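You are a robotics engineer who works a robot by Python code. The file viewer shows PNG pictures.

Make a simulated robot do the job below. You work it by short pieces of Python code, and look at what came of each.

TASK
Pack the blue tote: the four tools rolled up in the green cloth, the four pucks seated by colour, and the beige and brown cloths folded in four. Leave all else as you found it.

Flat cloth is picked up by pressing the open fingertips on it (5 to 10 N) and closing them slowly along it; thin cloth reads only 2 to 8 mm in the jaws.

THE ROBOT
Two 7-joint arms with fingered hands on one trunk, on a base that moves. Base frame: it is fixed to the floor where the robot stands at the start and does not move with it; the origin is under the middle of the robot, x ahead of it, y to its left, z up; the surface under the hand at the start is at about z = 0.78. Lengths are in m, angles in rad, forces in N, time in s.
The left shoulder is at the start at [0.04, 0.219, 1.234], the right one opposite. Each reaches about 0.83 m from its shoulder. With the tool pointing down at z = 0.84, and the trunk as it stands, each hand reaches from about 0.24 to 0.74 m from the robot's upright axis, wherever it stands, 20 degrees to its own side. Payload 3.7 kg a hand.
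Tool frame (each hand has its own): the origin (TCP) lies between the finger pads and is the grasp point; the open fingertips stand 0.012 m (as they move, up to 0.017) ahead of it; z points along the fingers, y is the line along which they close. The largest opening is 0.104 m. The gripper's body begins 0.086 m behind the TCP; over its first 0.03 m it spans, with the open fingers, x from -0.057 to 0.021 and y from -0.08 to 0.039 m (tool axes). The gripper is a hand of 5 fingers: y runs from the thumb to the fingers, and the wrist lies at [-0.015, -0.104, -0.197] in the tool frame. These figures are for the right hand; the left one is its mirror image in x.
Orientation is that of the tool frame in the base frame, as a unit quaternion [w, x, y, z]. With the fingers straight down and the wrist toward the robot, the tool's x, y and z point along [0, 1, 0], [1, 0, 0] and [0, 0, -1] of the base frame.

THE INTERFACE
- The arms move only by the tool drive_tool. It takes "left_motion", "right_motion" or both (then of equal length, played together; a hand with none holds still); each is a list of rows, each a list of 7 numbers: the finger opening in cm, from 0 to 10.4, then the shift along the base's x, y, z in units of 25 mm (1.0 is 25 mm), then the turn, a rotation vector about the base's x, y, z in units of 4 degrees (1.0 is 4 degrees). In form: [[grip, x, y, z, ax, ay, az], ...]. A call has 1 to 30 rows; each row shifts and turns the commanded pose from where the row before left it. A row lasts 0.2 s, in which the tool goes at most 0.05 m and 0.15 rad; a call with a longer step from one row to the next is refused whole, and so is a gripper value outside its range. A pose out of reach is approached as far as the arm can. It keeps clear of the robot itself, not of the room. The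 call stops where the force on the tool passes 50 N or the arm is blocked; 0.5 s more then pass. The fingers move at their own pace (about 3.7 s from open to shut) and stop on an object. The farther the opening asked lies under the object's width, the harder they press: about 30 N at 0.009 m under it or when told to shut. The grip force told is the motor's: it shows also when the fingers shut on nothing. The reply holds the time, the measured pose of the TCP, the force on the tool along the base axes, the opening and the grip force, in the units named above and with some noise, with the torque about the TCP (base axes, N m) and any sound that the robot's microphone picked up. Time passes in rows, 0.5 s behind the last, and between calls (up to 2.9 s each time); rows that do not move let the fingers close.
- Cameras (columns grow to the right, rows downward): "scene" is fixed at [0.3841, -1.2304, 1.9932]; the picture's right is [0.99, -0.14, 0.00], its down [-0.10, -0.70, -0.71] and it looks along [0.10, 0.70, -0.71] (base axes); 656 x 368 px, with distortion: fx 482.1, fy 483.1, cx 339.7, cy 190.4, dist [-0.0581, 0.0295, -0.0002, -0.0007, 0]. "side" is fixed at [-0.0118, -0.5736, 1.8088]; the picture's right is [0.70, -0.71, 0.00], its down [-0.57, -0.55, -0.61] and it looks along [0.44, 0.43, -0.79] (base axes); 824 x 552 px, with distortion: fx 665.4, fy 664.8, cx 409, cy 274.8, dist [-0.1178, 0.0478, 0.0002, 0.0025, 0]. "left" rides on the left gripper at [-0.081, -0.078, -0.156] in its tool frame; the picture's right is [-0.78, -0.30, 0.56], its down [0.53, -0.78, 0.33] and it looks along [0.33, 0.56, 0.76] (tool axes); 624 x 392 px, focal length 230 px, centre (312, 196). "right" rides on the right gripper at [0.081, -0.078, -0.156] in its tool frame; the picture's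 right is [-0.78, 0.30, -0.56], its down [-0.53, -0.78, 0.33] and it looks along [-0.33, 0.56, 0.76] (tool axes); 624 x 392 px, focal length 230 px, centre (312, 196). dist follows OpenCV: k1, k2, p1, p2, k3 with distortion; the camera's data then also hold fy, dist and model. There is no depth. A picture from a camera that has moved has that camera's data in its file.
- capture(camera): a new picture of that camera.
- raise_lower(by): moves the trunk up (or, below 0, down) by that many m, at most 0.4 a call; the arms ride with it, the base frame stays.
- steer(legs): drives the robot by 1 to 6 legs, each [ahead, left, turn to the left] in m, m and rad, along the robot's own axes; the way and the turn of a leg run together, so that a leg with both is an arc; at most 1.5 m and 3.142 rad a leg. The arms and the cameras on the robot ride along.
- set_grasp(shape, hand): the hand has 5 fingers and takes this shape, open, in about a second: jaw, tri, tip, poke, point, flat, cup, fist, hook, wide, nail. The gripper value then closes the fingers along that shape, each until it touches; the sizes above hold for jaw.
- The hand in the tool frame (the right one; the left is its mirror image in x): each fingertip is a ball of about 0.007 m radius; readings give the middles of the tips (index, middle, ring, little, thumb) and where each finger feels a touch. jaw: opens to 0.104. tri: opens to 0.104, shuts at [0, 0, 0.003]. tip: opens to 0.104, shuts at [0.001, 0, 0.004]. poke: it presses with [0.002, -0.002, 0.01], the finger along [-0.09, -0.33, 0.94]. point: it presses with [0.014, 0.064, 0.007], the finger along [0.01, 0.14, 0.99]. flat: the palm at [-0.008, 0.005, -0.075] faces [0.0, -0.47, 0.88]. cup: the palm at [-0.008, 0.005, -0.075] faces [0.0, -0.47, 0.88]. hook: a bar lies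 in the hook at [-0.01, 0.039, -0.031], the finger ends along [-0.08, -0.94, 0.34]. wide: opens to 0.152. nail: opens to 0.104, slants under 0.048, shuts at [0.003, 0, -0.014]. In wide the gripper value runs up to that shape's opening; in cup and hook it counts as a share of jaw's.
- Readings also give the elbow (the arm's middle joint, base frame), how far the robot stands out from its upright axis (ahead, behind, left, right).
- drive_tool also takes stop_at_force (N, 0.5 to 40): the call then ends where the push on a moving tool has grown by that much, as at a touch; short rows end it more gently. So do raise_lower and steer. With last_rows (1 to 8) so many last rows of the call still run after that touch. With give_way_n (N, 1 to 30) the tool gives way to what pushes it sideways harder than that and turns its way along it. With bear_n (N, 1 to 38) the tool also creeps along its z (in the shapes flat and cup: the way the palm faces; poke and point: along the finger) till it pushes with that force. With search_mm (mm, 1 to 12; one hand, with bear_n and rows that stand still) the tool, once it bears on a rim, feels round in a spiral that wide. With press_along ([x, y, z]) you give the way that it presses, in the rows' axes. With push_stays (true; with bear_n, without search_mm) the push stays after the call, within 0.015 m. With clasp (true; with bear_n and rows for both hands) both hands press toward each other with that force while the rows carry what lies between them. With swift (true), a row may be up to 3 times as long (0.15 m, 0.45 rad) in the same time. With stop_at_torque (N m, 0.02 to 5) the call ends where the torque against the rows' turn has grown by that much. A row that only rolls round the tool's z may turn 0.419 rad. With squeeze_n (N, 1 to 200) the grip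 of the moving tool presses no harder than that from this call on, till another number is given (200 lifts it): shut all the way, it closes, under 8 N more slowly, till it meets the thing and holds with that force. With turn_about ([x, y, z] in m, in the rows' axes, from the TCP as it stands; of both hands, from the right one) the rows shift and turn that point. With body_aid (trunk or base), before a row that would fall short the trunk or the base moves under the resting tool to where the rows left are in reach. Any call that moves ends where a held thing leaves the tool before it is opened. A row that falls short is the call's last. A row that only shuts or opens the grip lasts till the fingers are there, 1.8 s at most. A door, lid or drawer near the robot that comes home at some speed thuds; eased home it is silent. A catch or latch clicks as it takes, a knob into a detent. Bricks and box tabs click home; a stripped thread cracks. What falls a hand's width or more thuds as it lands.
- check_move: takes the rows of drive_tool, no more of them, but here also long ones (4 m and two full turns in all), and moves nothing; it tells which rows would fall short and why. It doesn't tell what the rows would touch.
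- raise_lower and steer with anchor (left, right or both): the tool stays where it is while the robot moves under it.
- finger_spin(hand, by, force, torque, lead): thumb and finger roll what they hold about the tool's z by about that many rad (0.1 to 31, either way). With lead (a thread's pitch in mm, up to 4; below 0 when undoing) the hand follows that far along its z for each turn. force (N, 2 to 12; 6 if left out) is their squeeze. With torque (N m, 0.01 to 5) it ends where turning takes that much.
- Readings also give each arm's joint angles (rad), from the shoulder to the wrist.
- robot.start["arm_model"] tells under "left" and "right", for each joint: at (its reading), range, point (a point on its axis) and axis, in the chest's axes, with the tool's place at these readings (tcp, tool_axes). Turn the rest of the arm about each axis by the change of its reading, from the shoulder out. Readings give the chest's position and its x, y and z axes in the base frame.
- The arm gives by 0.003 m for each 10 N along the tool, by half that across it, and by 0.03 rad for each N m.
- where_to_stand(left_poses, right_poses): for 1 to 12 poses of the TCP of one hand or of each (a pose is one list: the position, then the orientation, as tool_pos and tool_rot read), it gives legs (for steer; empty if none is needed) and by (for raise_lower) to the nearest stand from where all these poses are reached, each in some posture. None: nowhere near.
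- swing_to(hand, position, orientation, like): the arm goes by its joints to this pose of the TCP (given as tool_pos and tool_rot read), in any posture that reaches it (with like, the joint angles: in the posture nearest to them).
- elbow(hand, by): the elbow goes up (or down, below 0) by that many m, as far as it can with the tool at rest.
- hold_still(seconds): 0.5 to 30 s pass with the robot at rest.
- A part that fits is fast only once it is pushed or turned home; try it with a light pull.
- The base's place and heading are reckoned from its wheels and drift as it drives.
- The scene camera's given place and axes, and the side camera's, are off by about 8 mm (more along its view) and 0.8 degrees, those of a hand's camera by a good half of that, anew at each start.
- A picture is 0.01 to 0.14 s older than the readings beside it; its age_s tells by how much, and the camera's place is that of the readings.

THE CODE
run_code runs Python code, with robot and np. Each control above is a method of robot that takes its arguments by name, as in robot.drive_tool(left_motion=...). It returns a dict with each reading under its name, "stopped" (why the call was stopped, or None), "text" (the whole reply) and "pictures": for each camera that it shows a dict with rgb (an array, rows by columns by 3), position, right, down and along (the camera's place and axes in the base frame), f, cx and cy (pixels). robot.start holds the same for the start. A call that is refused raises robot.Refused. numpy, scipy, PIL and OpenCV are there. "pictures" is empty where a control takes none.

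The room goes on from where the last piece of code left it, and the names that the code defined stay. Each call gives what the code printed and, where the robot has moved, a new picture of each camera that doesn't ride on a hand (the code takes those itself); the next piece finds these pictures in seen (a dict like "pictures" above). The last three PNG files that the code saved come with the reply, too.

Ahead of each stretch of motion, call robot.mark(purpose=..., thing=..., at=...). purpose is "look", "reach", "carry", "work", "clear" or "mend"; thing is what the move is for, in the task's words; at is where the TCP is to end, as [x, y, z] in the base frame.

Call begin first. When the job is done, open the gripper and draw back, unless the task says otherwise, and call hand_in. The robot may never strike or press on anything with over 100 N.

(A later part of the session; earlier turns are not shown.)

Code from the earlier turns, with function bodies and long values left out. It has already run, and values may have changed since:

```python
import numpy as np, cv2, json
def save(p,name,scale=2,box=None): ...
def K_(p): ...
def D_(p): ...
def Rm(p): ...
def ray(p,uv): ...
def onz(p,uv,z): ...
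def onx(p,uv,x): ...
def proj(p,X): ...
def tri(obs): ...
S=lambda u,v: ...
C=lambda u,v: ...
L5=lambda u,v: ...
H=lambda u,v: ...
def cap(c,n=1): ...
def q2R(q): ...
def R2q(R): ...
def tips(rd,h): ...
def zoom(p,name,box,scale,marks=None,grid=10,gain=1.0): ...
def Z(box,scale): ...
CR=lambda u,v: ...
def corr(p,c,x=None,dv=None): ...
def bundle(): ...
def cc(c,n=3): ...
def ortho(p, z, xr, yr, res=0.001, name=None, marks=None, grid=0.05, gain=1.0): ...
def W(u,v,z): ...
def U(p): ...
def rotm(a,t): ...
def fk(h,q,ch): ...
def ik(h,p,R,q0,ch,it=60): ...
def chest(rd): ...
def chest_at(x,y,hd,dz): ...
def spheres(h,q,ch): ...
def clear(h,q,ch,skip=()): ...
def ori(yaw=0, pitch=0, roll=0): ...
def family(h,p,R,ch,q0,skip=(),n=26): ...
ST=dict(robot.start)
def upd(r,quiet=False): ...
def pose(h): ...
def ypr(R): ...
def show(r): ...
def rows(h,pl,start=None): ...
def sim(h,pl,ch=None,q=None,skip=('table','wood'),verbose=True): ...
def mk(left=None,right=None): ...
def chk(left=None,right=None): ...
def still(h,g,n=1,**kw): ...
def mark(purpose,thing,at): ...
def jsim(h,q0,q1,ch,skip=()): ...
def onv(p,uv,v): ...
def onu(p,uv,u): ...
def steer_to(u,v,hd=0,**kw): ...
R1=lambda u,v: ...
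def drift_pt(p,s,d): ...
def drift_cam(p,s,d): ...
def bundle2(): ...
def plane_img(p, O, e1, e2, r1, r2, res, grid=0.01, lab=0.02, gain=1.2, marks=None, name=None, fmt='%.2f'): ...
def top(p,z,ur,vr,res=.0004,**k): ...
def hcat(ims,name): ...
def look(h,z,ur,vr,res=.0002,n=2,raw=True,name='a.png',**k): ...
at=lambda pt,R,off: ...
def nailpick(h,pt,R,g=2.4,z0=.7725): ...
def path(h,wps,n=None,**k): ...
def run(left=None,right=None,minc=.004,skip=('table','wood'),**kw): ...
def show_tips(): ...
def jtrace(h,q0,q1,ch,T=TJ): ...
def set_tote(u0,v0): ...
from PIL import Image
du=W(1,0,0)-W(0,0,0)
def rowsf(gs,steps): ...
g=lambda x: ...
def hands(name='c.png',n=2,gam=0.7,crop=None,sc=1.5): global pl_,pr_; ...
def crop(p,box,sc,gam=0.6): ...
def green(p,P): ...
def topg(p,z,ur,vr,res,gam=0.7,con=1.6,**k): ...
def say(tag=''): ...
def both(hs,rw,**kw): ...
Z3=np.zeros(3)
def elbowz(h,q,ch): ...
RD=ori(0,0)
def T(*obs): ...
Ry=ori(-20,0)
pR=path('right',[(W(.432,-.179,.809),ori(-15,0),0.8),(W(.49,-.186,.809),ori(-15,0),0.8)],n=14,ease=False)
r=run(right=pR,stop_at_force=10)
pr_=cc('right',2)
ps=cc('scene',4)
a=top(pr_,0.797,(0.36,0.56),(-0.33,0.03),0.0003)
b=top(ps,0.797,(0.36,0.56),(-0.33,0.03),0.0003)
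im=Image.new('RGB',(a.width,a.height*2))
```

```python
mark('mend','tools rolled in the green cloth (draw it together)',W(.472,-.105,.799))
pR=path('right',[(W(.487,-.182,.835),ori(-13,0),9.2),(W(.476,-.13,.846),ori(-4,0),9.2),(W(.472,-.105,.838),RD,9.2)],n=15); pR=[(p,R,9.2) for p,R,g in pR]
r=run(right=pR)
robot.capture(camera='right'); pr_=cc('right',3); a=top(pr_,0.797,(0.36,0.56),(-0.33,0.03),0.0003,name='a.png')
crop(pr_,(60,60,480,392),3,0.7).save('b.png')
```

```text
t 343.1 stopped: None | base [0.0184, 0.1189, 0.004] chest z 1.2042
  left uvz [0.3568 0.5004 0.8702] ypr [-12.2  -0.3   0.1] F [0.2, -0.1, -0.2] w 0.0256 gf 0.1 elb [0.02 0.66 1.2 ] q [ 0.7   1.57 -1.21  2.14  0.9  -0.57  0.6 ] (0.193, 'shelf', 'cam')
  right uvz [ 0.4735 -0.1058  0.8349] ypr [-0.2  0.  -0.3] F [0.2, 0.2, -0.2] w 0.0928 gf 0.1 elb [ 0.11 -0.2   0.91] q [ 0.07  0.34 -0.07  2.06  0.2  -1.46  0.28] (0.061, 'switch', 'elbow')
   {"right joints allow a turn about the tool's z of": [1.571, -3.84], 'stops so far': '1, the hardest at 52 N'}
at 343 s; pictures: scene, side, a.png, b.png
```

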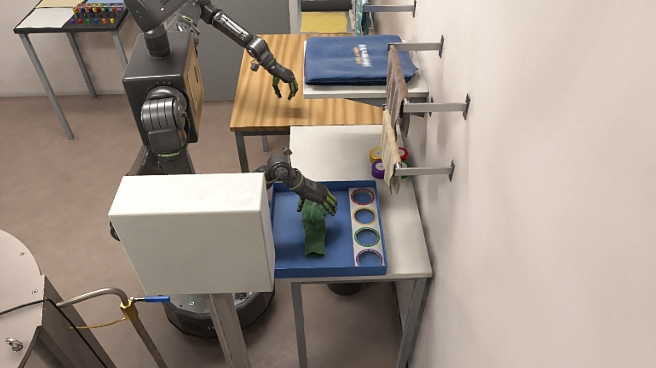

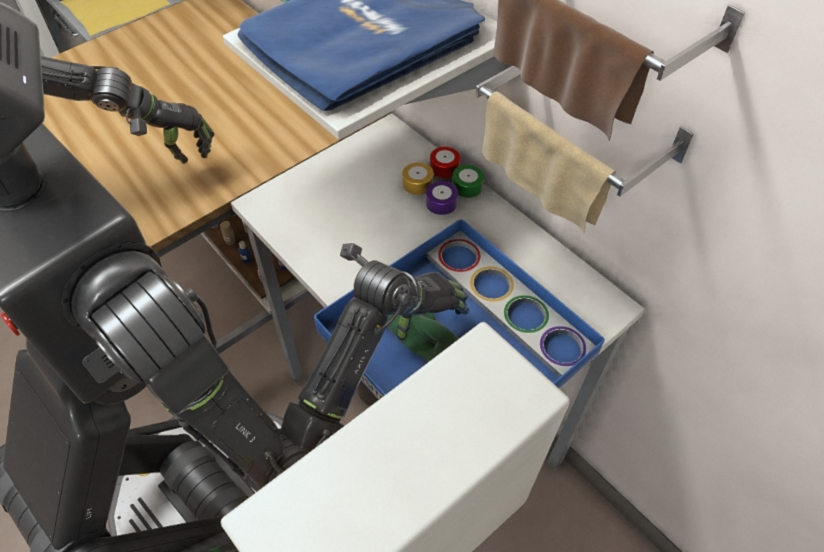

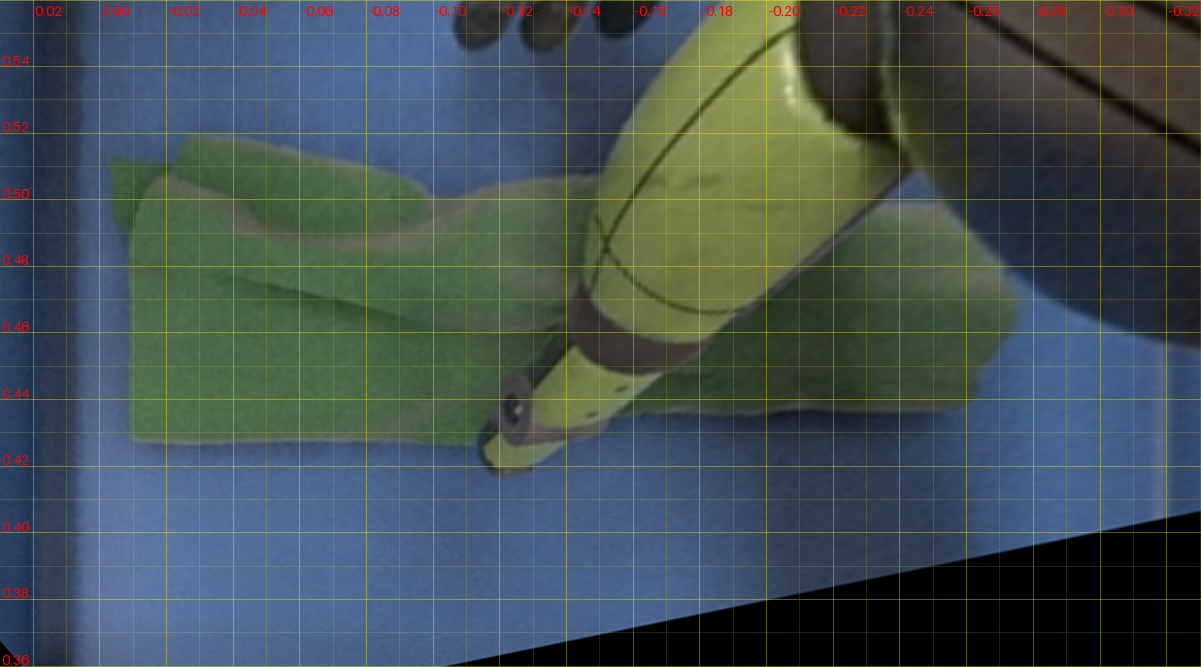

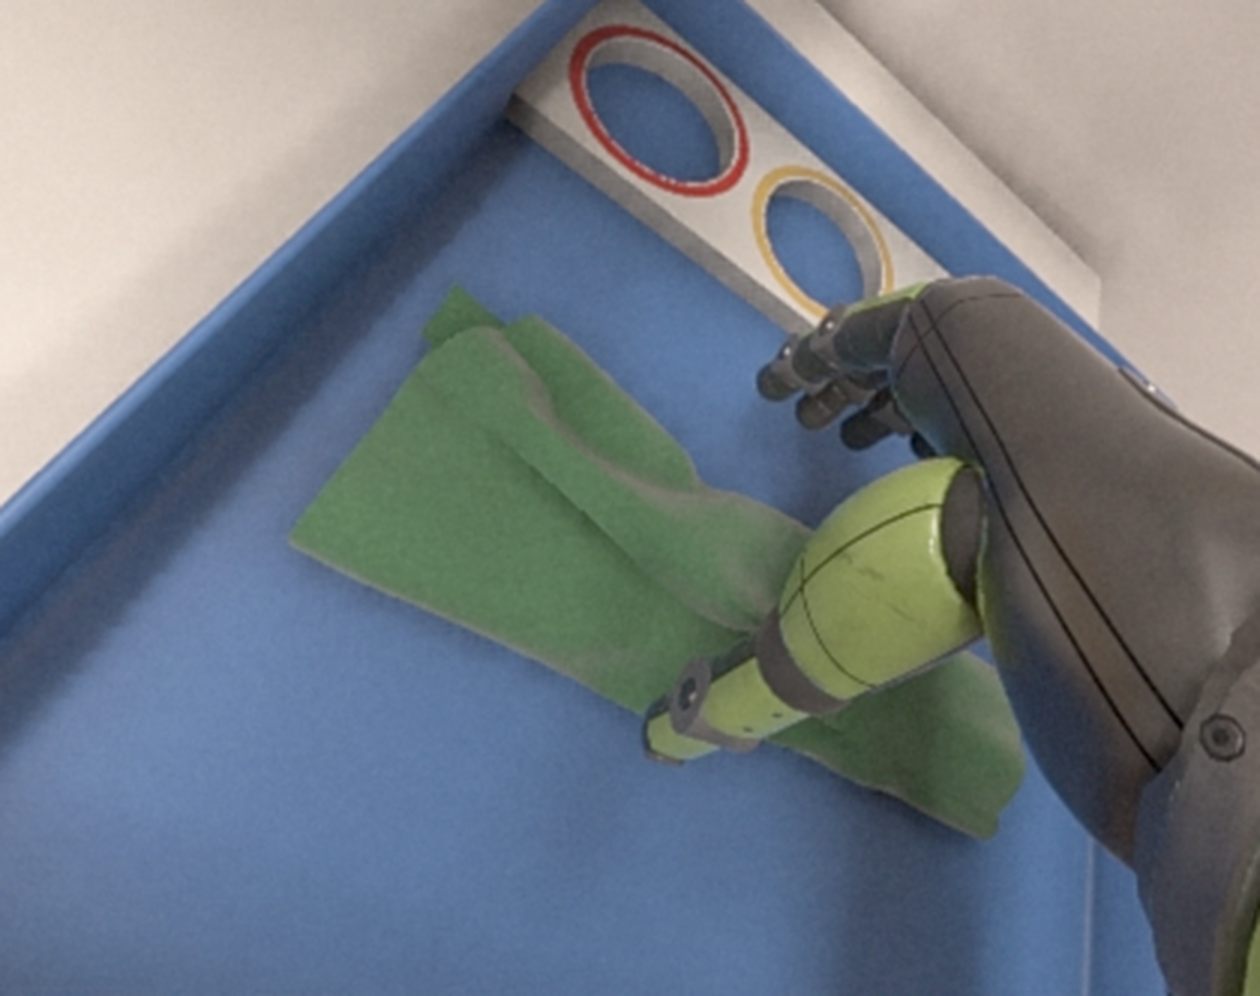

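```python
r=run(right=path('right',[(W(.467,-.10,.825),RD,9.2),(W(.467,-.10,.7995),RD,9.2)],n=6),stop_at_force=4)
r=both(['right'],rowsf([4.4]*12,[du*0.001]*8+[Z3]*4),squeeze_n=4); say(); print(r.get('right_touch'),ST['right_fingertips'])
robot.capture(camera='right'); pr_=cc('right',2); a=top(pr_,0.797,(0.36,0.56),(-0.33,0.03),0.0003,name='a.png')
ps=cc('scene',4)
hcat([crop(pr_,(60,60,480,392),2.5,0.7),crop(ps,(260,170,360,280),7.5,.7)],'b.png')
```

```text
t 345.2 stopped: None | base [0.0184, 0.1189, 0.004] chest z 1.2042
  left uvz [0.3568 0.5005 0.8703] ypr [-12.2  -0.3   0.1] F [0.0, 0.0, -0.3] w 0.0256 gf 0.1 elb [0.02 0.66 1.2 ] q [ 0.7   1.57 -1.21  2.14  0.9  -0.57  0.6 ] (0.193, 'shelf', 'cam')
  right uvz [ 0.4673 -0.1005  0.7995] ypr [0.  0.1 0.2] F [0.2, -0.1, -0.1] w 0.0928 gf 0.0 elb [ 0.09 -0.19  0.9 ] q [ 0.01  0.32 -0.08  2.    0.17 -1.34  0.29] (0.072, 'switch', 'elbow')
   {"right joints allow a turn about the tool's z of": [1.222, -3.84], 'stops so far': '1, the hardest at 52 N'}
t 348.1 stopped: None | base [0.0184, 0.1189, 0.004] chest z 1.2042
  left uvz [0.3567 0.5006 0.8702] ypr [-12.2  -0.3   0.1] F [0.4, -0.2, 0.0] w 0.0256 gf 0.0 elb [0.02 0.66 1.2 ] q [ 0.7   1.57 -1.21  2.14  0.9  -0.57  0.6 ] (0.193, 'shelf', 'cam')
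  right uvz [ 0.4747 -0.1002  0.8   ] ypr [0.  0.1 0.1] F [0.7, 0.1, 2.2] w 0.0352 gf 0.5 elb [ 0.1  -0.19  0.9 ] q [ 0.03  0.32 -0.09  1.98  0.17 -1.34  0.28] (0.069, 'switch', 'elbow')
   {'left_mean force': [0.4, -0.33, -0.12], 'right_mean force': [0.48, 0.13, 1.94], "right joints allow a turn about the tool's z of": [1.222, -3.665], 'stops so far': '1, the hardest at 52 N'}
 left w 0.0256 gf 0.0 [[-0.0064, 0.0198, 0.0038], [0.0106, 0.0204, 0.0035], [-0.0003, -0.0201, 0.0031]]
 right w 0.0352 gf 0.5 [[0.0057, 0.0232, 0.0037], [-0.011, 0.0234, 0.0041], [0.0011, -0.0311, 0.0031]]
None [[0.0057, 0.0232, 0.0037], [-0.011, 0.0234, 0.0041], [-0.0282, 0.0184, -0.0002], [-0.0432, 0.0183, -0.0122], [0.0011, -0.0311, 0.0031]]
at 348 s; pictures: scene, side, a.png, b.png
```

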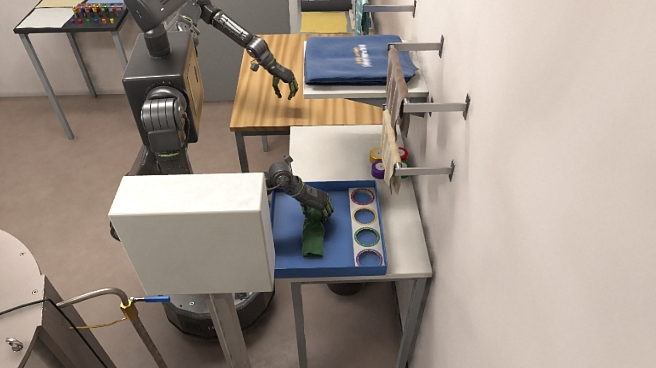

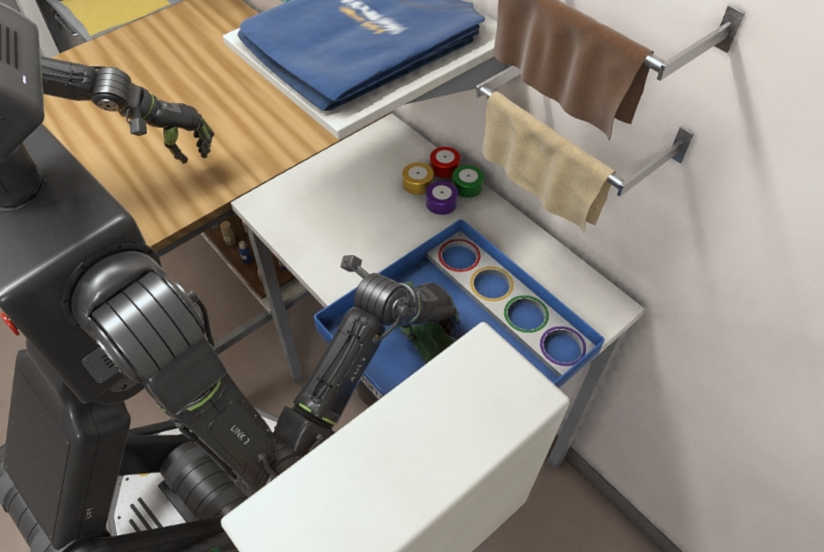

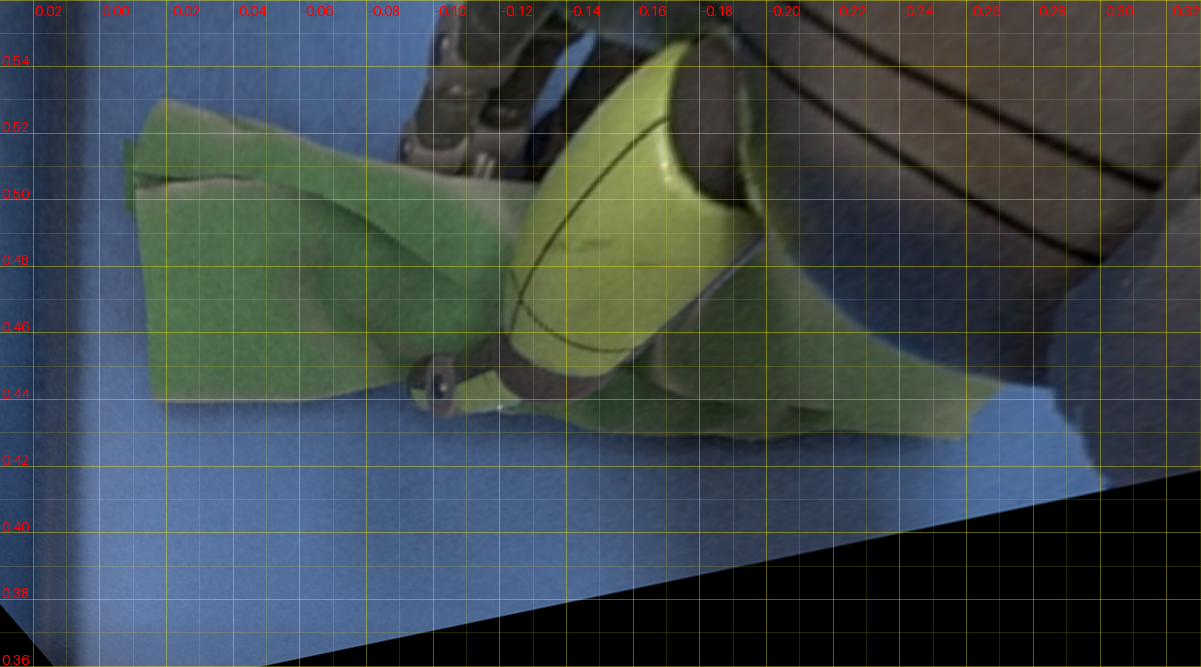

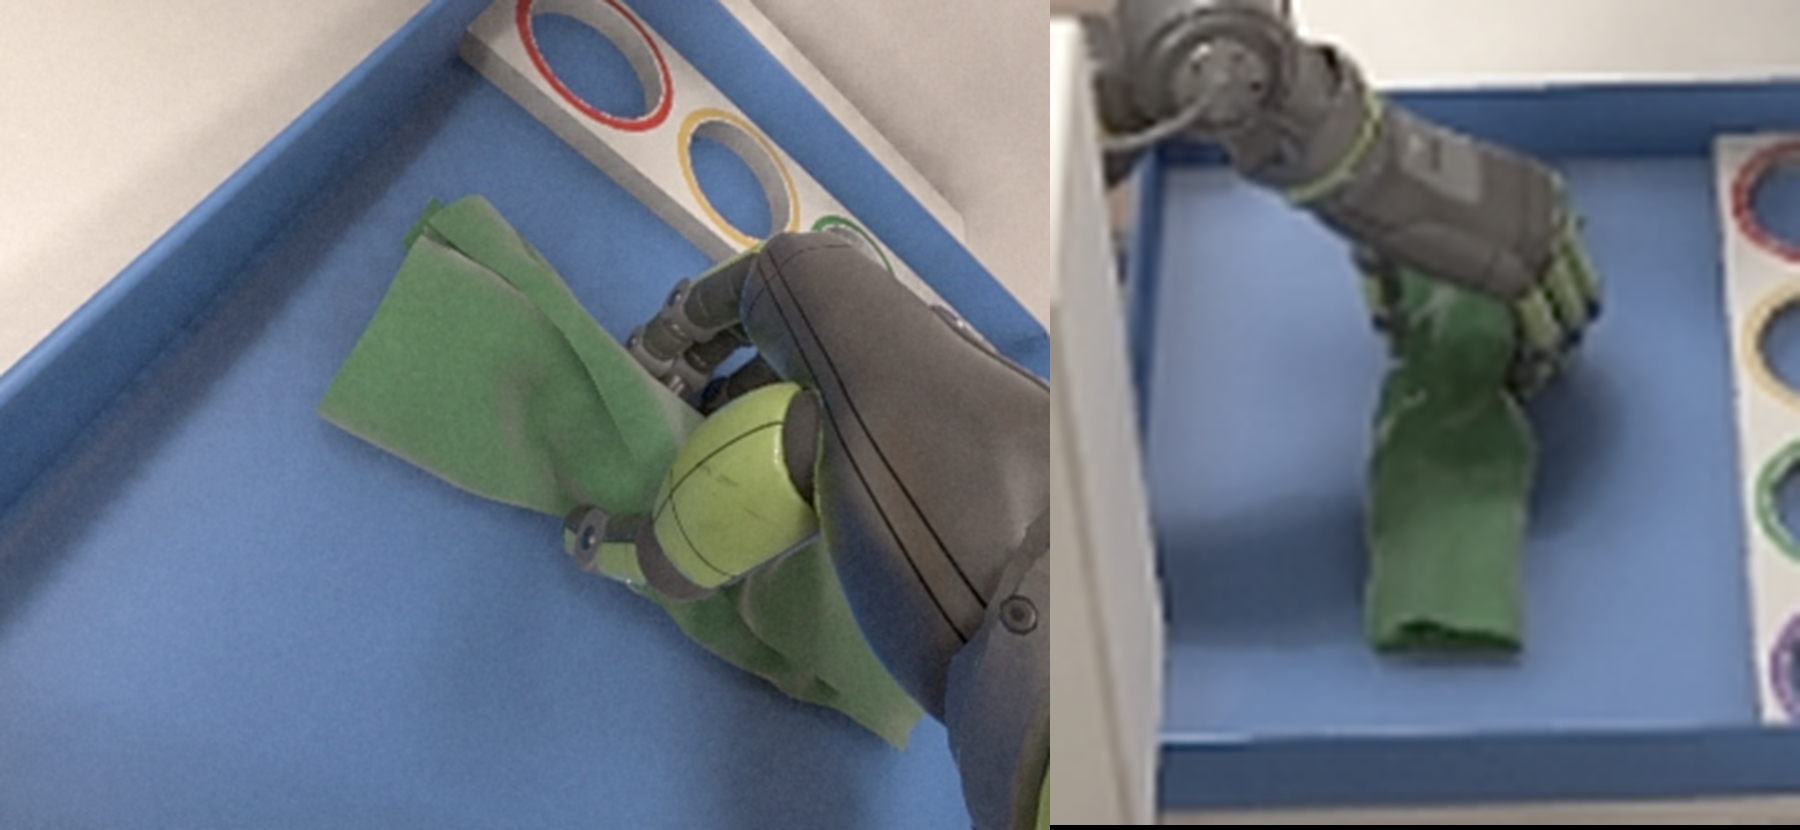

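```python
mark('carry','tools rolled in the green cloth',W(.402,-.105,.801))
r=run(right=path('right',[(W(.470,-.10,.8015),RD,4.4),(W(.402,-.105,.8015),RD,4.4)],n=14),stop_at_force=5)
say(); print(r.get('right_touch'))
robot.capture(camera='right'); pr_=cc('right',2); a=top(pr_,0.797,(0.32,0.52),(-0.33,0.03),0.0003,name='a.png')
ps=cc('scene',4)
hcat([crop(pr_,(60,60,480,392),2.5,0.7),crop(ps,(250,170,350,280),7.5,.7)],'b.png')
```

```text
t 352.1 stopped: None | base [0.0184, 0.1189, 0.004] chest z 1.2042
  left uvz [0.3565 0.5005 0.8703] ypr [-12.2  -0.3   0.1] F [0.0, -0.2, -0.6] w 0.0256 gf 0.1 elb [0.02 0.66 1.2 ] q [ 0.7   1.57 -1.21  2.14  0.9  -0.57  0.6 ] (0.193, 'shelf', 'cam')
  right uvz [ 0.403  -0.1056  0.801 ] ypr [0.  0.2 0.1] F [1.9, 0.5, 1.3] w 0.0304 gf 0.8 elb [ 0.03 -0.2   0.91] q [-0.21  0.34 -0.04  2.2   0.15 -1.33  0.31] (0.044, 'toteN', 'hand')
   {'right_touch': [None, None, None, None, [-0.0009, -0.0214, 0.0053]], "right joints allow a turn about the tool's z of": [1.047, -4.189], 'stops so far': '1, the hardest at 52 N'}
 left w 0.0256 gf 0.1 [[-0.0064, 0.0198, 0.0038], [0.0106, 0.0204, 0.0035], [-0.0003, -0.0201, 0.0031]]
 right w 0.0304 gf 0.8 [[0.0063, 0.0204, 0.0035], [-0.0115, 0.0199, 0.0038], [0.0, -0.0278, 0.0029]]
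[None, None, None, None, [-0.0009, -0.0214, 0.0053]]
at 354 s; pictures: scene, side, a.png, b.png
```

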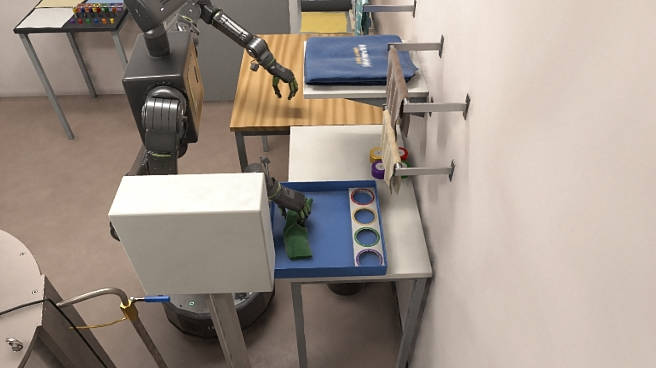

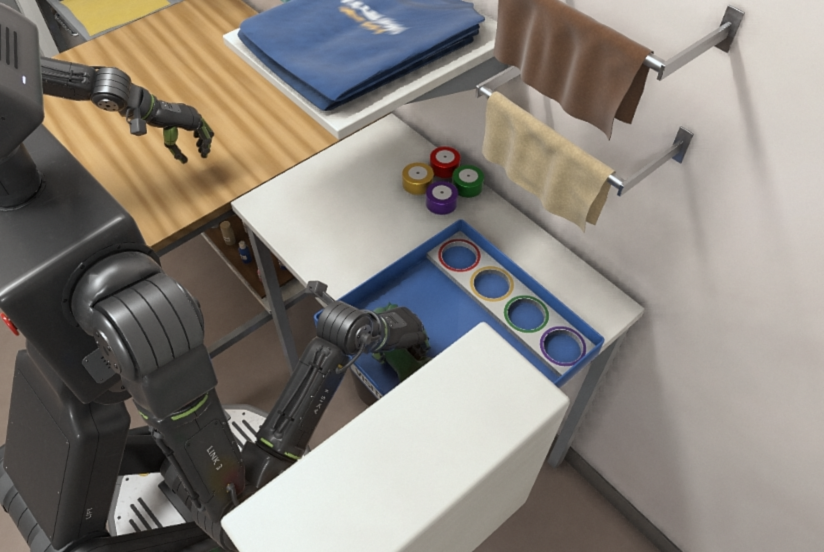

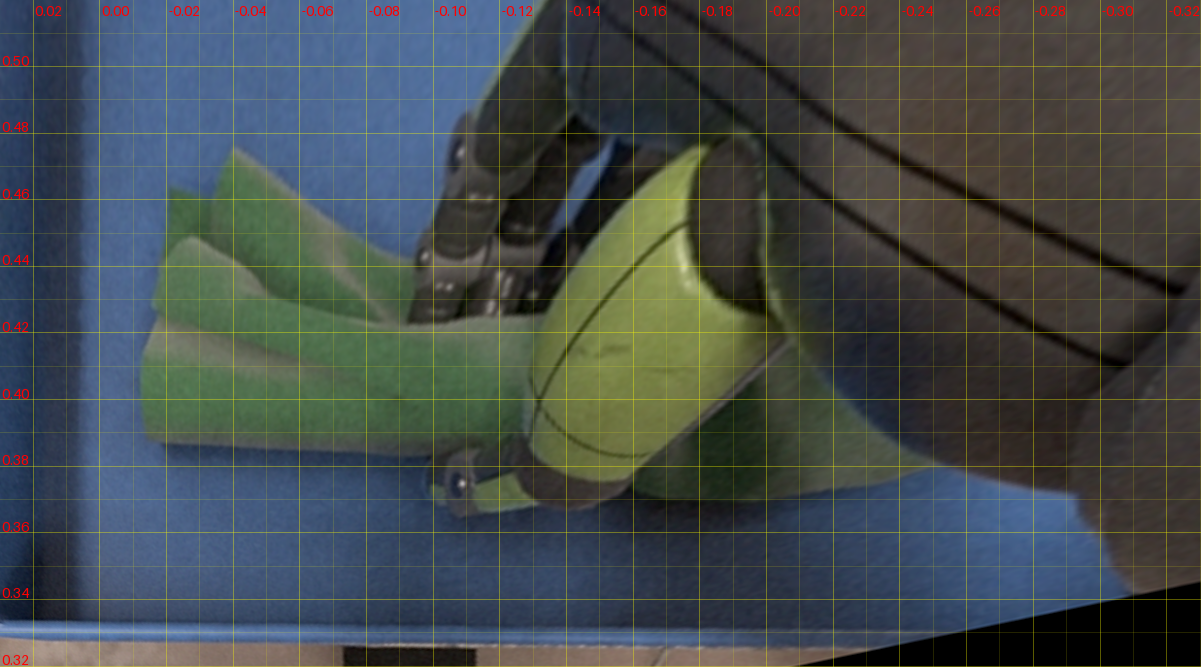

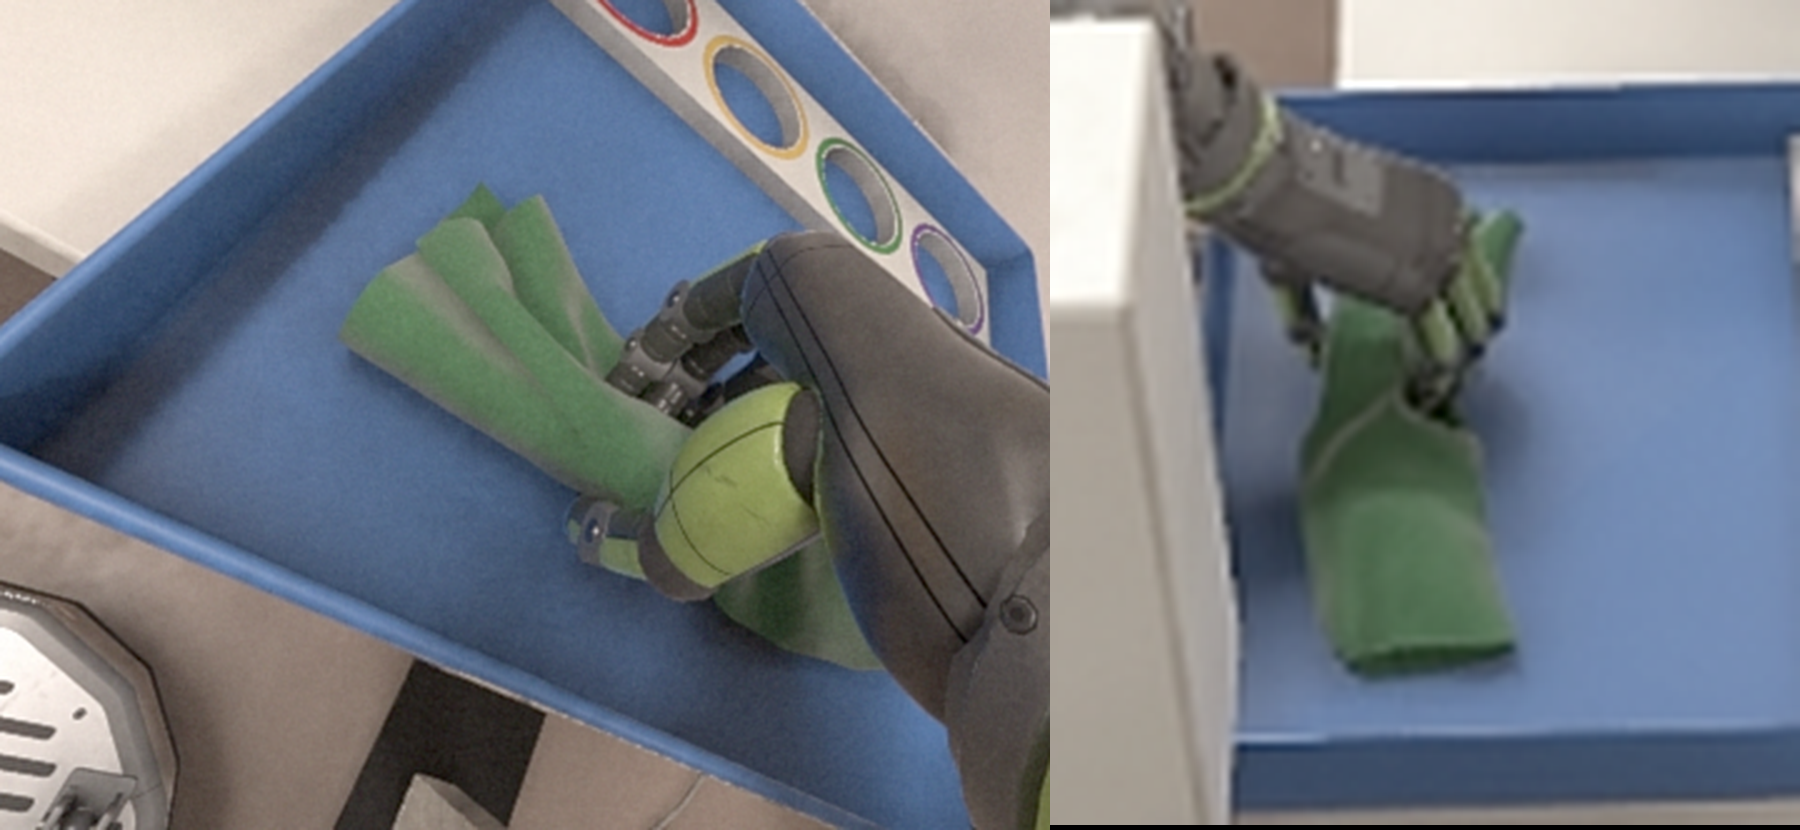

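```python
ps=cc('side',3); pc=cc('scene',3)
hands('c.png',2)
Image.fromarray(np.asarray(ps['rgb'])).resize((1648,1104),Image.LANCZOS).save('s.png')
im=top(ps,0.80,(0.30,0.72),(-0.36,0.06),0.0005,name='t.png')
p,R=pose('right'); print(U(p),ypr(R),ST['right_grip_width'],np.round([U(t) for t in tips(ST,'right')],4))
print({k:v for k,v in ST.items() if k not in('text',)})
```

```text
,

       ...,

       [[185, 166, 155],
        [187, 169, 156],
        [189, 169, 157],
        ...,
        [206, 191, 181],
        [205, 190, 180],
        [206, 192, 182]],

       [[188, 170, 159],
        [188, 169, 158],
        [188, 168, 157],
        ...,
        [207, 192, 182],
        [207, 193, 182],
        [207, 193, 182]],

       [[189, 170, 159],
        [188, 168, 157],
        [188, 169, 158],
        ...,
        [207, 192, 182],
        [209, 195, 183],
        [211, 197, 185]]], shape=(368, 656, 3), dtype=uint8)}, 'right': {'position': array([ 0.3919, -0.2729,  1.246 ]), 'right': array([ 0.2978, -0.7731,  0.5601]), 'down': array([-0.7729, -0.5396, -0.3337]), 'along': array([ 0.5602, -0.3335, -0.7583]), 'f': 230.5, 'cx': 312.0, 'cy': 196.0, 'age_s': 0.123, 'rgb': array([[[137, 119, 110],
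        [134, 121, 107],
        [136, 122, 111],
        ...,
        [229, 206, 193],
        [223, 202, 188],
        [222, 202, 188]],

       [[136, 124, 112],
        [132, 119, 106],
        [134, 121, 106],
        ...,
        [227, 202, 190],
        [228, 205, 191],
        [229, 207, 193]],

       [[134, 126, 111],
        [137, 126, 113],
        [133, 121, 107],
        ...,
        [228, 204, 191],
        [227, 204, 192],
        [226, 206, 192]],

       ...,

       [[194, 178, 173],
        [196, 183, 177],
        [192, 181, 173],
        ...,
        [ 67,  58,  53],
        [ 68,  62,  54],
        [ 67,  60,  51]],

       [[190, 176, 170],
        [198, 186, 177],
        [197, 184, 176],
        ...,
        [ 66,  58,  52],
        [ 68,  61,  54],
        [ 73,  62,  55]],

       [[192, 177, 170],
        [194, 179, 173],
        [192, 180, 173],
        ...,
        [ 66,  59,  54],
        [ 71,  64,  59],
        [ 79,  72,  65]]], shape=(392, 624, 3), dtype=uint8)}, 'left': {'position': array([ 0.3508, -0.0512,  1.1575]), 'right': array([-0.2878, -0.776 , -0.5613]), 'down': array([-0.7819,  0.5289, -0.3302]), 'along': array([ 0.5531,  0.3438, -0.7589]), 'f': 230.5, 'cx': 312.0, 'cy': 196.0, 'age_s': 0.121, 'rgb': array([[[  6,   6,  10],
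        [  6,   6,  12],
        [  6,   6,  16],
        ...,
        [212, 193, 180],
        [214, 193, 181],
        [211, 190, 177]],

       [[ 11,   9,  15],
        [  8,   7,  13],
        [  9,  10,  16],
        ...,
        [211, 193, 181],
        [212, 194, 181],
        [212, 193, 179]],

       [[ 13,  11,  17],
        [  9,  10,  15],
        [ 11,  11,  16],
        ...,
        [207, 189, 176],
        [211, 192, 179],
        [215, 195, 182]],

       ...,

       [[ 65,  58,  55],
        [ 69,  63,  60],
        [ 67,  61,  58],
        ...,
        [ 69,  60,  57],
        [ 64,  57,  52],
        [ 57,  50,  45]],

       [[ 65,  58,  53],
        [ 67,  62,  58],
        [ 67,  61,  58],
        ...,
        [ 69,  61,  59],
        [ 64,  57,  53],
        [ 57,  50,  46]],

       [[ 64,  58,  53],
        [ 67,  62,  58],
        [ 66,  61,  58],
        ...,
        [ 69,  62,  59],
        [ 70,  63,  60],
        [ 65,  59,  55]]], shape=(392, 624, 3), dtype=uint8)}, 'side': {'position': array([-0.0118, -0.5736,  1.8088]), 'right': array([ 0.7004, -0.7138,  0.    ]), 'down': array([-0.5656, -0.5549, -0.6101]), 'along': array([ 0.4354,  0.4273, -0.7924]), 'f': 665.4, 'cx': 409.0, 'cy': 274.8, 'fy': 664.8, 'dist': array([-0.1178,  0.0478,  0.0002,  0.0025,  0.    ]), 'model': 'radial', 'age_s': 0.105, 'rgb': array([[[107, 106, 102],
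        [107, 106, 102],
        [107, 106, 102],
        ...,
        [222, 215, 207],
        [223, 216, 209],
        [223, 217, 209]],

       [[106, 106, 102],
        [107, 106, 102],
        [107, 107, 102],
        ...,
        [220, 214, 206],
        [222, 215, 208],
        [223, 217, 209]],

       [[107, 107, 103],
        [105, 105, 102],
        [107, 107, 102],
        ...,
        [221, 214, 207],
        [222, 215, 208],
        [222, 215, 208]],

       ...,

       [[158, 142, 131],
        [157, 141, 130],
        [158, 142, 130],
        ...,
        [158, 151, 144],
        [157, 150, 144],
        [159, 151, 145]],

       [[160, 144, 133],
        [159, 143, 132],
        [159, 144, 133],
        ...,
        [157, 151, 145],
        [158, 151, 145],
        [158, 150, 145]],

       [[160, 144, 132],
        [160, 144, 132],
        [160, 144, 133],
        ...,
        [158, 150, 145],
        [158, 150, 145],
        [157, 149, 144]]], shape=(552, 824, 3), dtype=uint8)}}, 'arm_model': {'left': {'at': [1.03114, 0.36565, -1.14616, 2.12948, 0.52622, -1.91759, 1.31441], 'range': [[-1.15192, 2.96706], [-0.40143, 2.56563], [-2.56563, 2.56563], [0.03491, 2.51327], [-2.86234, 2.86234], [-2.00713, 2.00713], [-3.00197, 3.00197]], 'point': [[0.0374, 0.1525, 0.0004], [0.0374, 0.221, 0.0003], [0.1137, 0.255, -0.0452], [0.3017, 0.3172, -0.1477], [0.3196, 0.2289, -0.1151], [0.3178, 0.0476, -0.0328], [0.3512, 0.048, -0.0765]], 'axis': [[0.0, -1.0, 0.0015], [0.512, 0.0013, 0.859], [-0.8022, -0.3568, 0.4787], [-0.34, -0.386, -0.8575], [0.009, 0.9105, -0.4134], [-0.7663, -0.2593, -0.5878], [-0.6072, -0.0065, 0.7945]], 'slides': [False, False, False, False, False, False, False], 'tcp': [0.4237, 0.0339, -0.2294], 'tool_axes': [[-0.0086, 1.0, 0.0016], [0.9999, 0.0086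, 0.0068], [0.0068, 0.0017, -1.0]]}, 'right': {'at': [-0.50388, 1.91096, 0.514, 2.01812, 1.38736, -0.917, 0.77144], 'range': [[-1.15192, 2.96706], [-0.40143, 2.56563], [-2.56563, 2.56563], [0.03491, 2.51327], [-2.86234, 2.86234], [-2.00713, 2.00713], [-3.00197, 3.00197]], 'point': [[0.0374, -0.1487, 0.0009], [0.0374, -0.2173, 0.001], [0.0526, -0.3069, 0.029], [0.108, -0.5129, 0.094], [0.1963, -0.4764, 0.0862], [0.3595, -0.3658, 0.0586], [0.393, -0.3659, 0.015]], 'axis': [[0.0, -1.0, 0.0015], [-0.8768, 0.0007, 0.4809], [0.1605, -0.9422, 0.294], [-0.0362, 0.292, 0.9557], [0.8199, 0.5555, -0.1387], [0.5552, -0.7122, 0.4295], [0.6096, -0.0028, -0.7927]], 'slides': [False, False, False, False, False, False, False], 'tcp': [0.4658, -0.3516, -0.1377], 'tool_axes': [[-0.0036, 1.0, -0.0063], [0.9999, 0.0036, 0.0098], [0.0098, -0.0062, -0.9999]]}}, "left joints allow a turn about the tool's z of": [0.0, -2.269], 'stopped in row 7 (left hand)': 'the held thing left the tool; the commanded pose is now the measured one', 'left_mean force': [0.4, -0.33, -0.12], 'right_mean force': [0.48, 0.13, 1.94], 'stopped in row 4 (left hand)': 'the held thing left the tool; the commanded pose is now the measured one', 'stopped in row 5 (left hand)': "the force on the tool changed by as much as was asked; the commanded pose now lies on the row's line, as far along as the tool got", "right joints allow a turn about the tool's z of": [1.047, -4.189], 'stopped in row 3 (right hand)': "the force on the tool changed by as much as was asked; the commanded pose now lies on the row's line, as far along as the tool got", 'stops so far': '1, the hardest at 52 N', 'stopped in row 12 (right hand)': 'the force on the tool passed its limit at 52 N (the readings are from after the stop); the commanded pose is now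 the measured one', 'stopped in row 1 (right hand)': "the force on the tool changed by as much as was asked; the commanded pose now lies on the row's line, as far along as the tool got", 'stopped in row 5 (right hand)': "the force on the tool changed by as much as was asked; the commanded pose now lies on the row's line, as far along as the tool got", 'left_touch': [None, [0.0141, -0.0038, 0.0113], None, None, None], 'right_touch': [None, None, None, None, [-0.0009, -0.0214, 0.0053]], 'right hand out of reach, approached as far as the arm can': 'row 1', 'stopped in row 7 (right hand)': "the force on the tool changed by as much as was asked; the commanded pose now lies on the row's line, as far along as the tool got", 'stopped in row 8 (right hand)': "the force on the tool changed by as much as was asked; the commanded pose now lies on the row's line, as far along as the tool got"}
at 359 s; pictures: c.png, s.png, t.png
```

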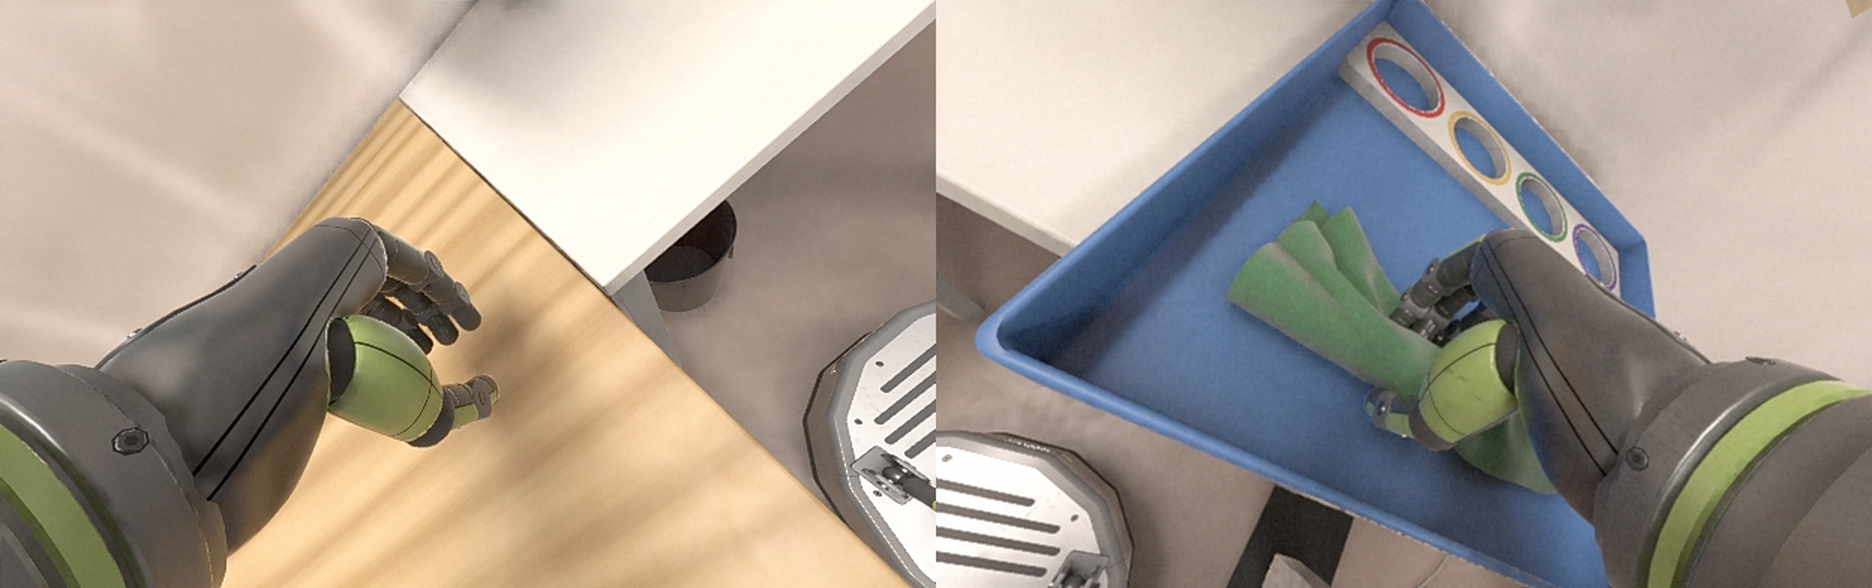

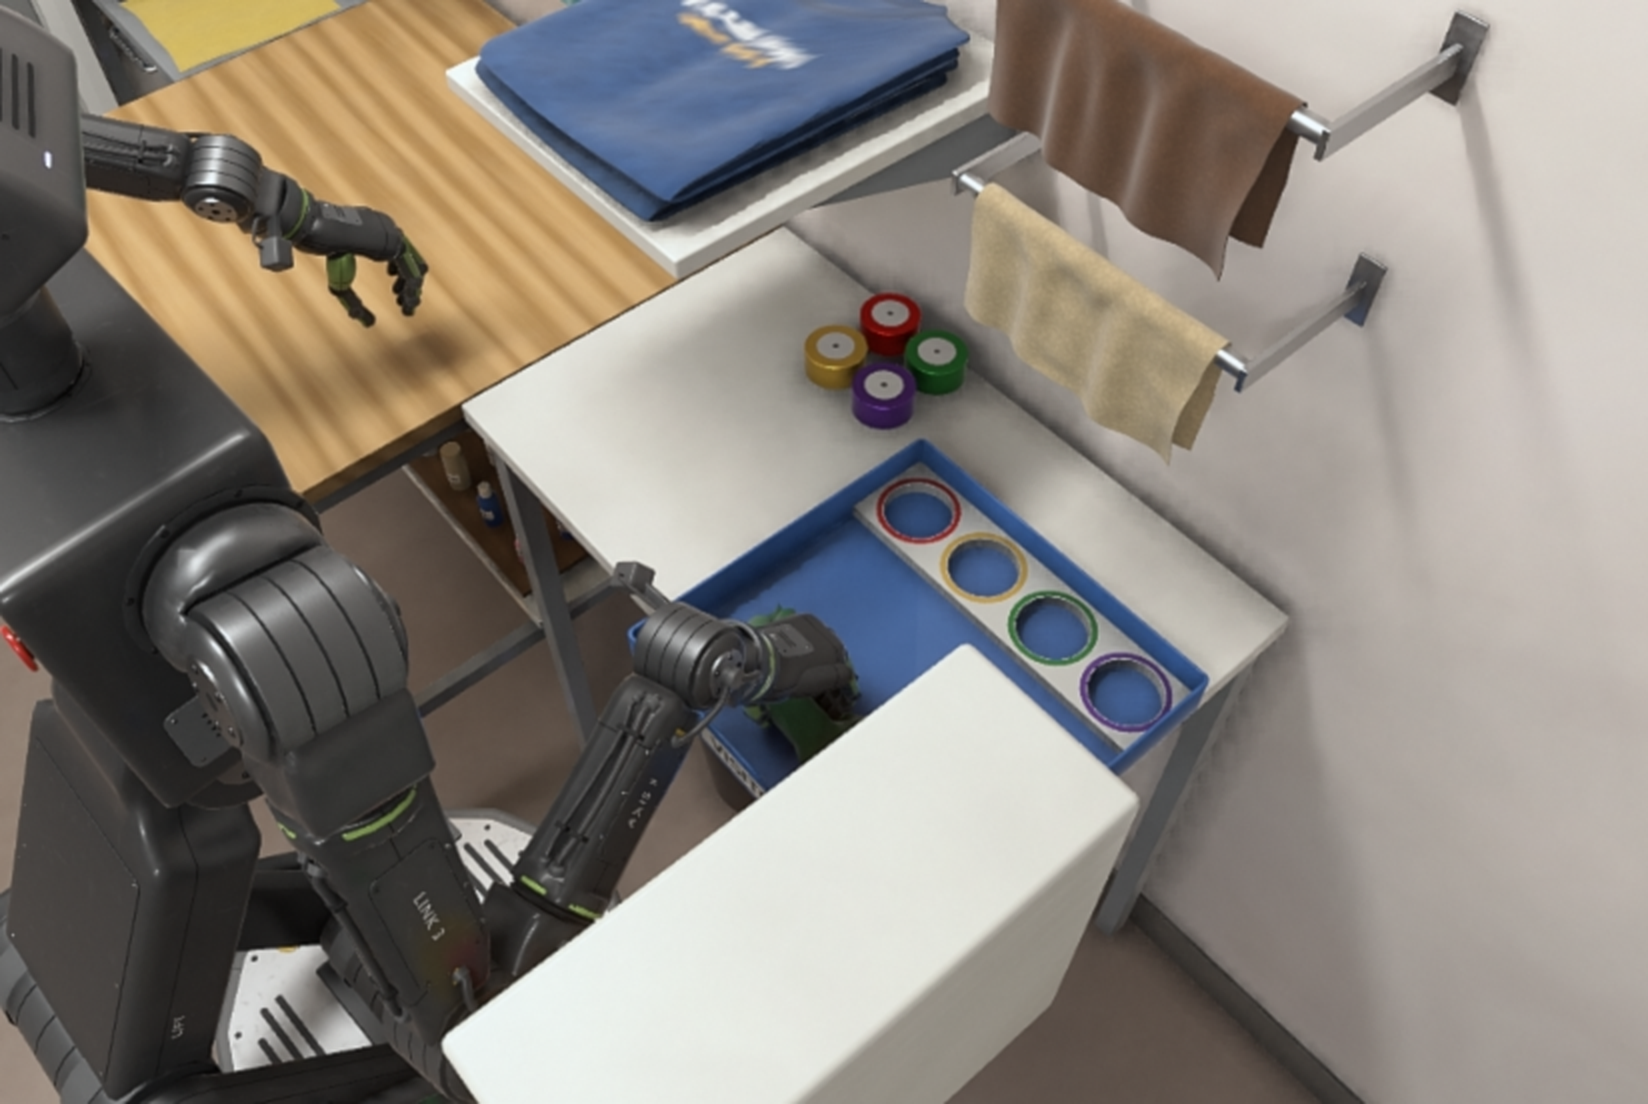

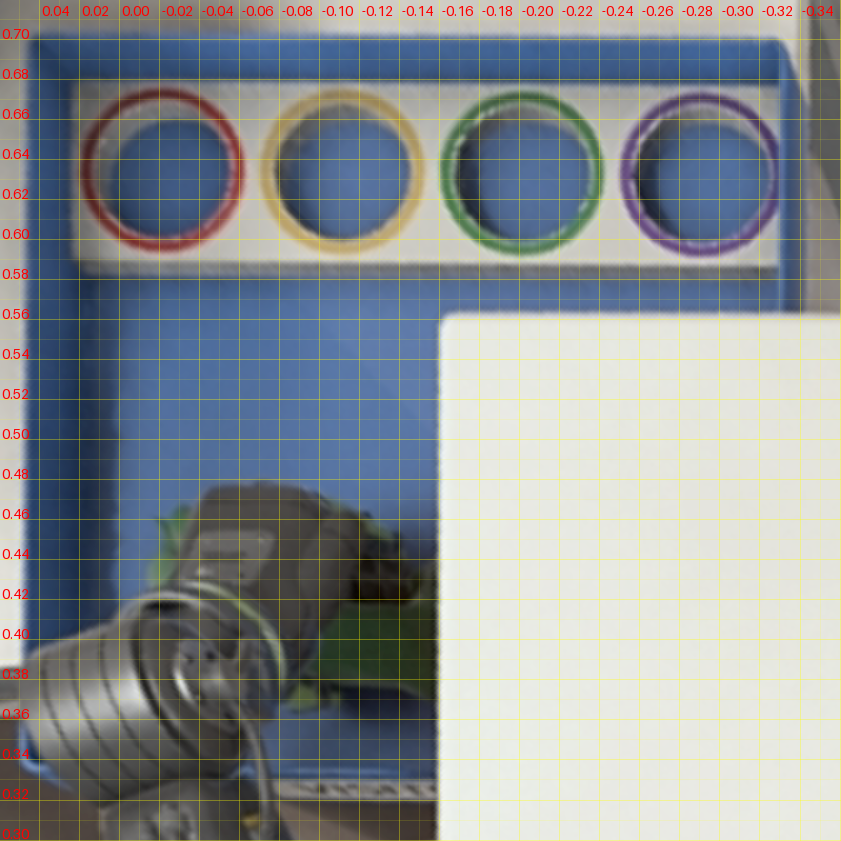

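```python
p,R=pose('right'); print(U(p),ypr(R))
tg=W(0.43,-0.085,0.85)
mark('clear','green cloth roll',tg)
pl=[(p+0.003*du,R,5.0),(p+0.006*du,R,5.6),(p+0.008*du+0.002*Z3,R,6.0),(p+0.008*du+0.008*Z3,R,6.0),(p+0.009*du+0.018*Z3,R,6.0),(p+0.012*du+0.030*Z3,R,6.0),(W(0.422,-0.097,0.843),R,5.6),(tg,R,5.0)]
r=run(right=pl)
robot.capture('right'); pr_=cc('right',3)
crop(pr_,(60,60,460,392),4).save('c.png')
ps=cc('side',3); pc=cc('scene',3)
crop(pc,(300,130,480,260),8).save('s.png')
```

```text
[ 0.403  -0.1056  0.801 ] [0.  0.2 0.1]
t 361.1 stopped: None | base [0.0184, 0.1189, 0.004] chest z 1.2042
  left uvz [0.3568 0.5006 0.8702] ypr [-12.2  -0.3   0.1] F [0.0, 0.2, -0.3] w 0.0256 gf 0.2 elb [0.02 0.66 1.2 ] q [ 0.7   1.57 -1.21  2.14  0.9  -0.57  0.6 ] (0.193, 'shelf', 'cam')
  right uvz [ 0.4287 -0.0846  0.8503] ypr [-0.1 -0.   0.2] F [-0.2, 0.2, 0.2] w 0.0488 gf 0.0 elb [ 0.09 -0.19  0.9 ] q [-0.02  0.32 -0.09  2.24  0.15 -1.54  0.33] (0.073, 'wbox', 'upper')
   {"right joints allow a turn about the tool's z of": [1.222, -4.189], 'stops so far': '1, the hardest at 52 N'}
Traceback (most recent call last):
  File "code138", line 6, in <module>
    robot.capture('right'); pr_=cc('right',3)
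    ~~~~~~~~~~~~~^^^^^^^^^
TypeError: Robot.__getattr__.<locals>.call() takes 0 positional arguments but 1 was given
at 361 s; pictures: scene, side
```

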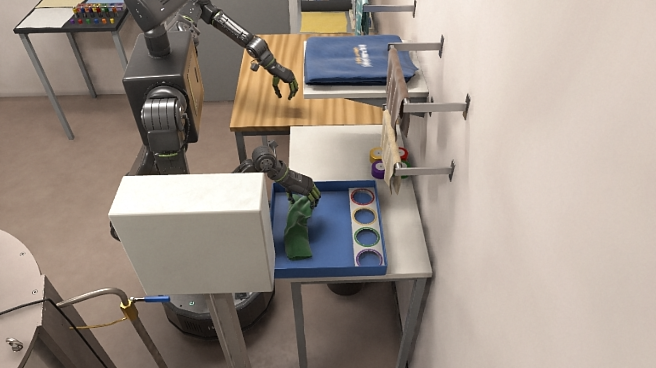

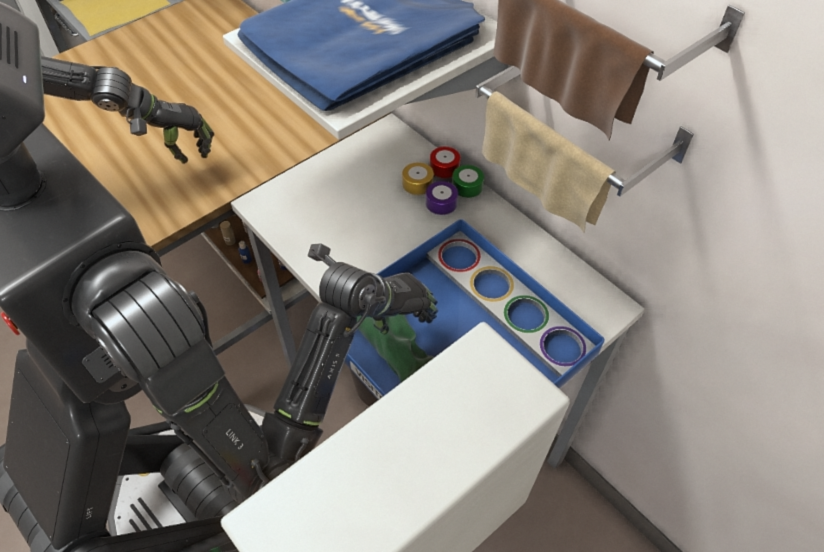

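```python
robot.capture(camera='right'); pr_=cc('right',3)
crop(pr_,(140,140,460,392),5).save('c.png')
ps=cc('side',3); pc=cc('scene',4)
hcat([crop(pc,(265,185,335,275),10),crop(ps,(340,290,450,400),8)],'s.png')
im=top(pr_,0.80,(0.32,0.54),(-0.30,0.04),0.0003,name='t.png')
```

```text
at 361 s; pictures: c.png, s.png, t.png
```

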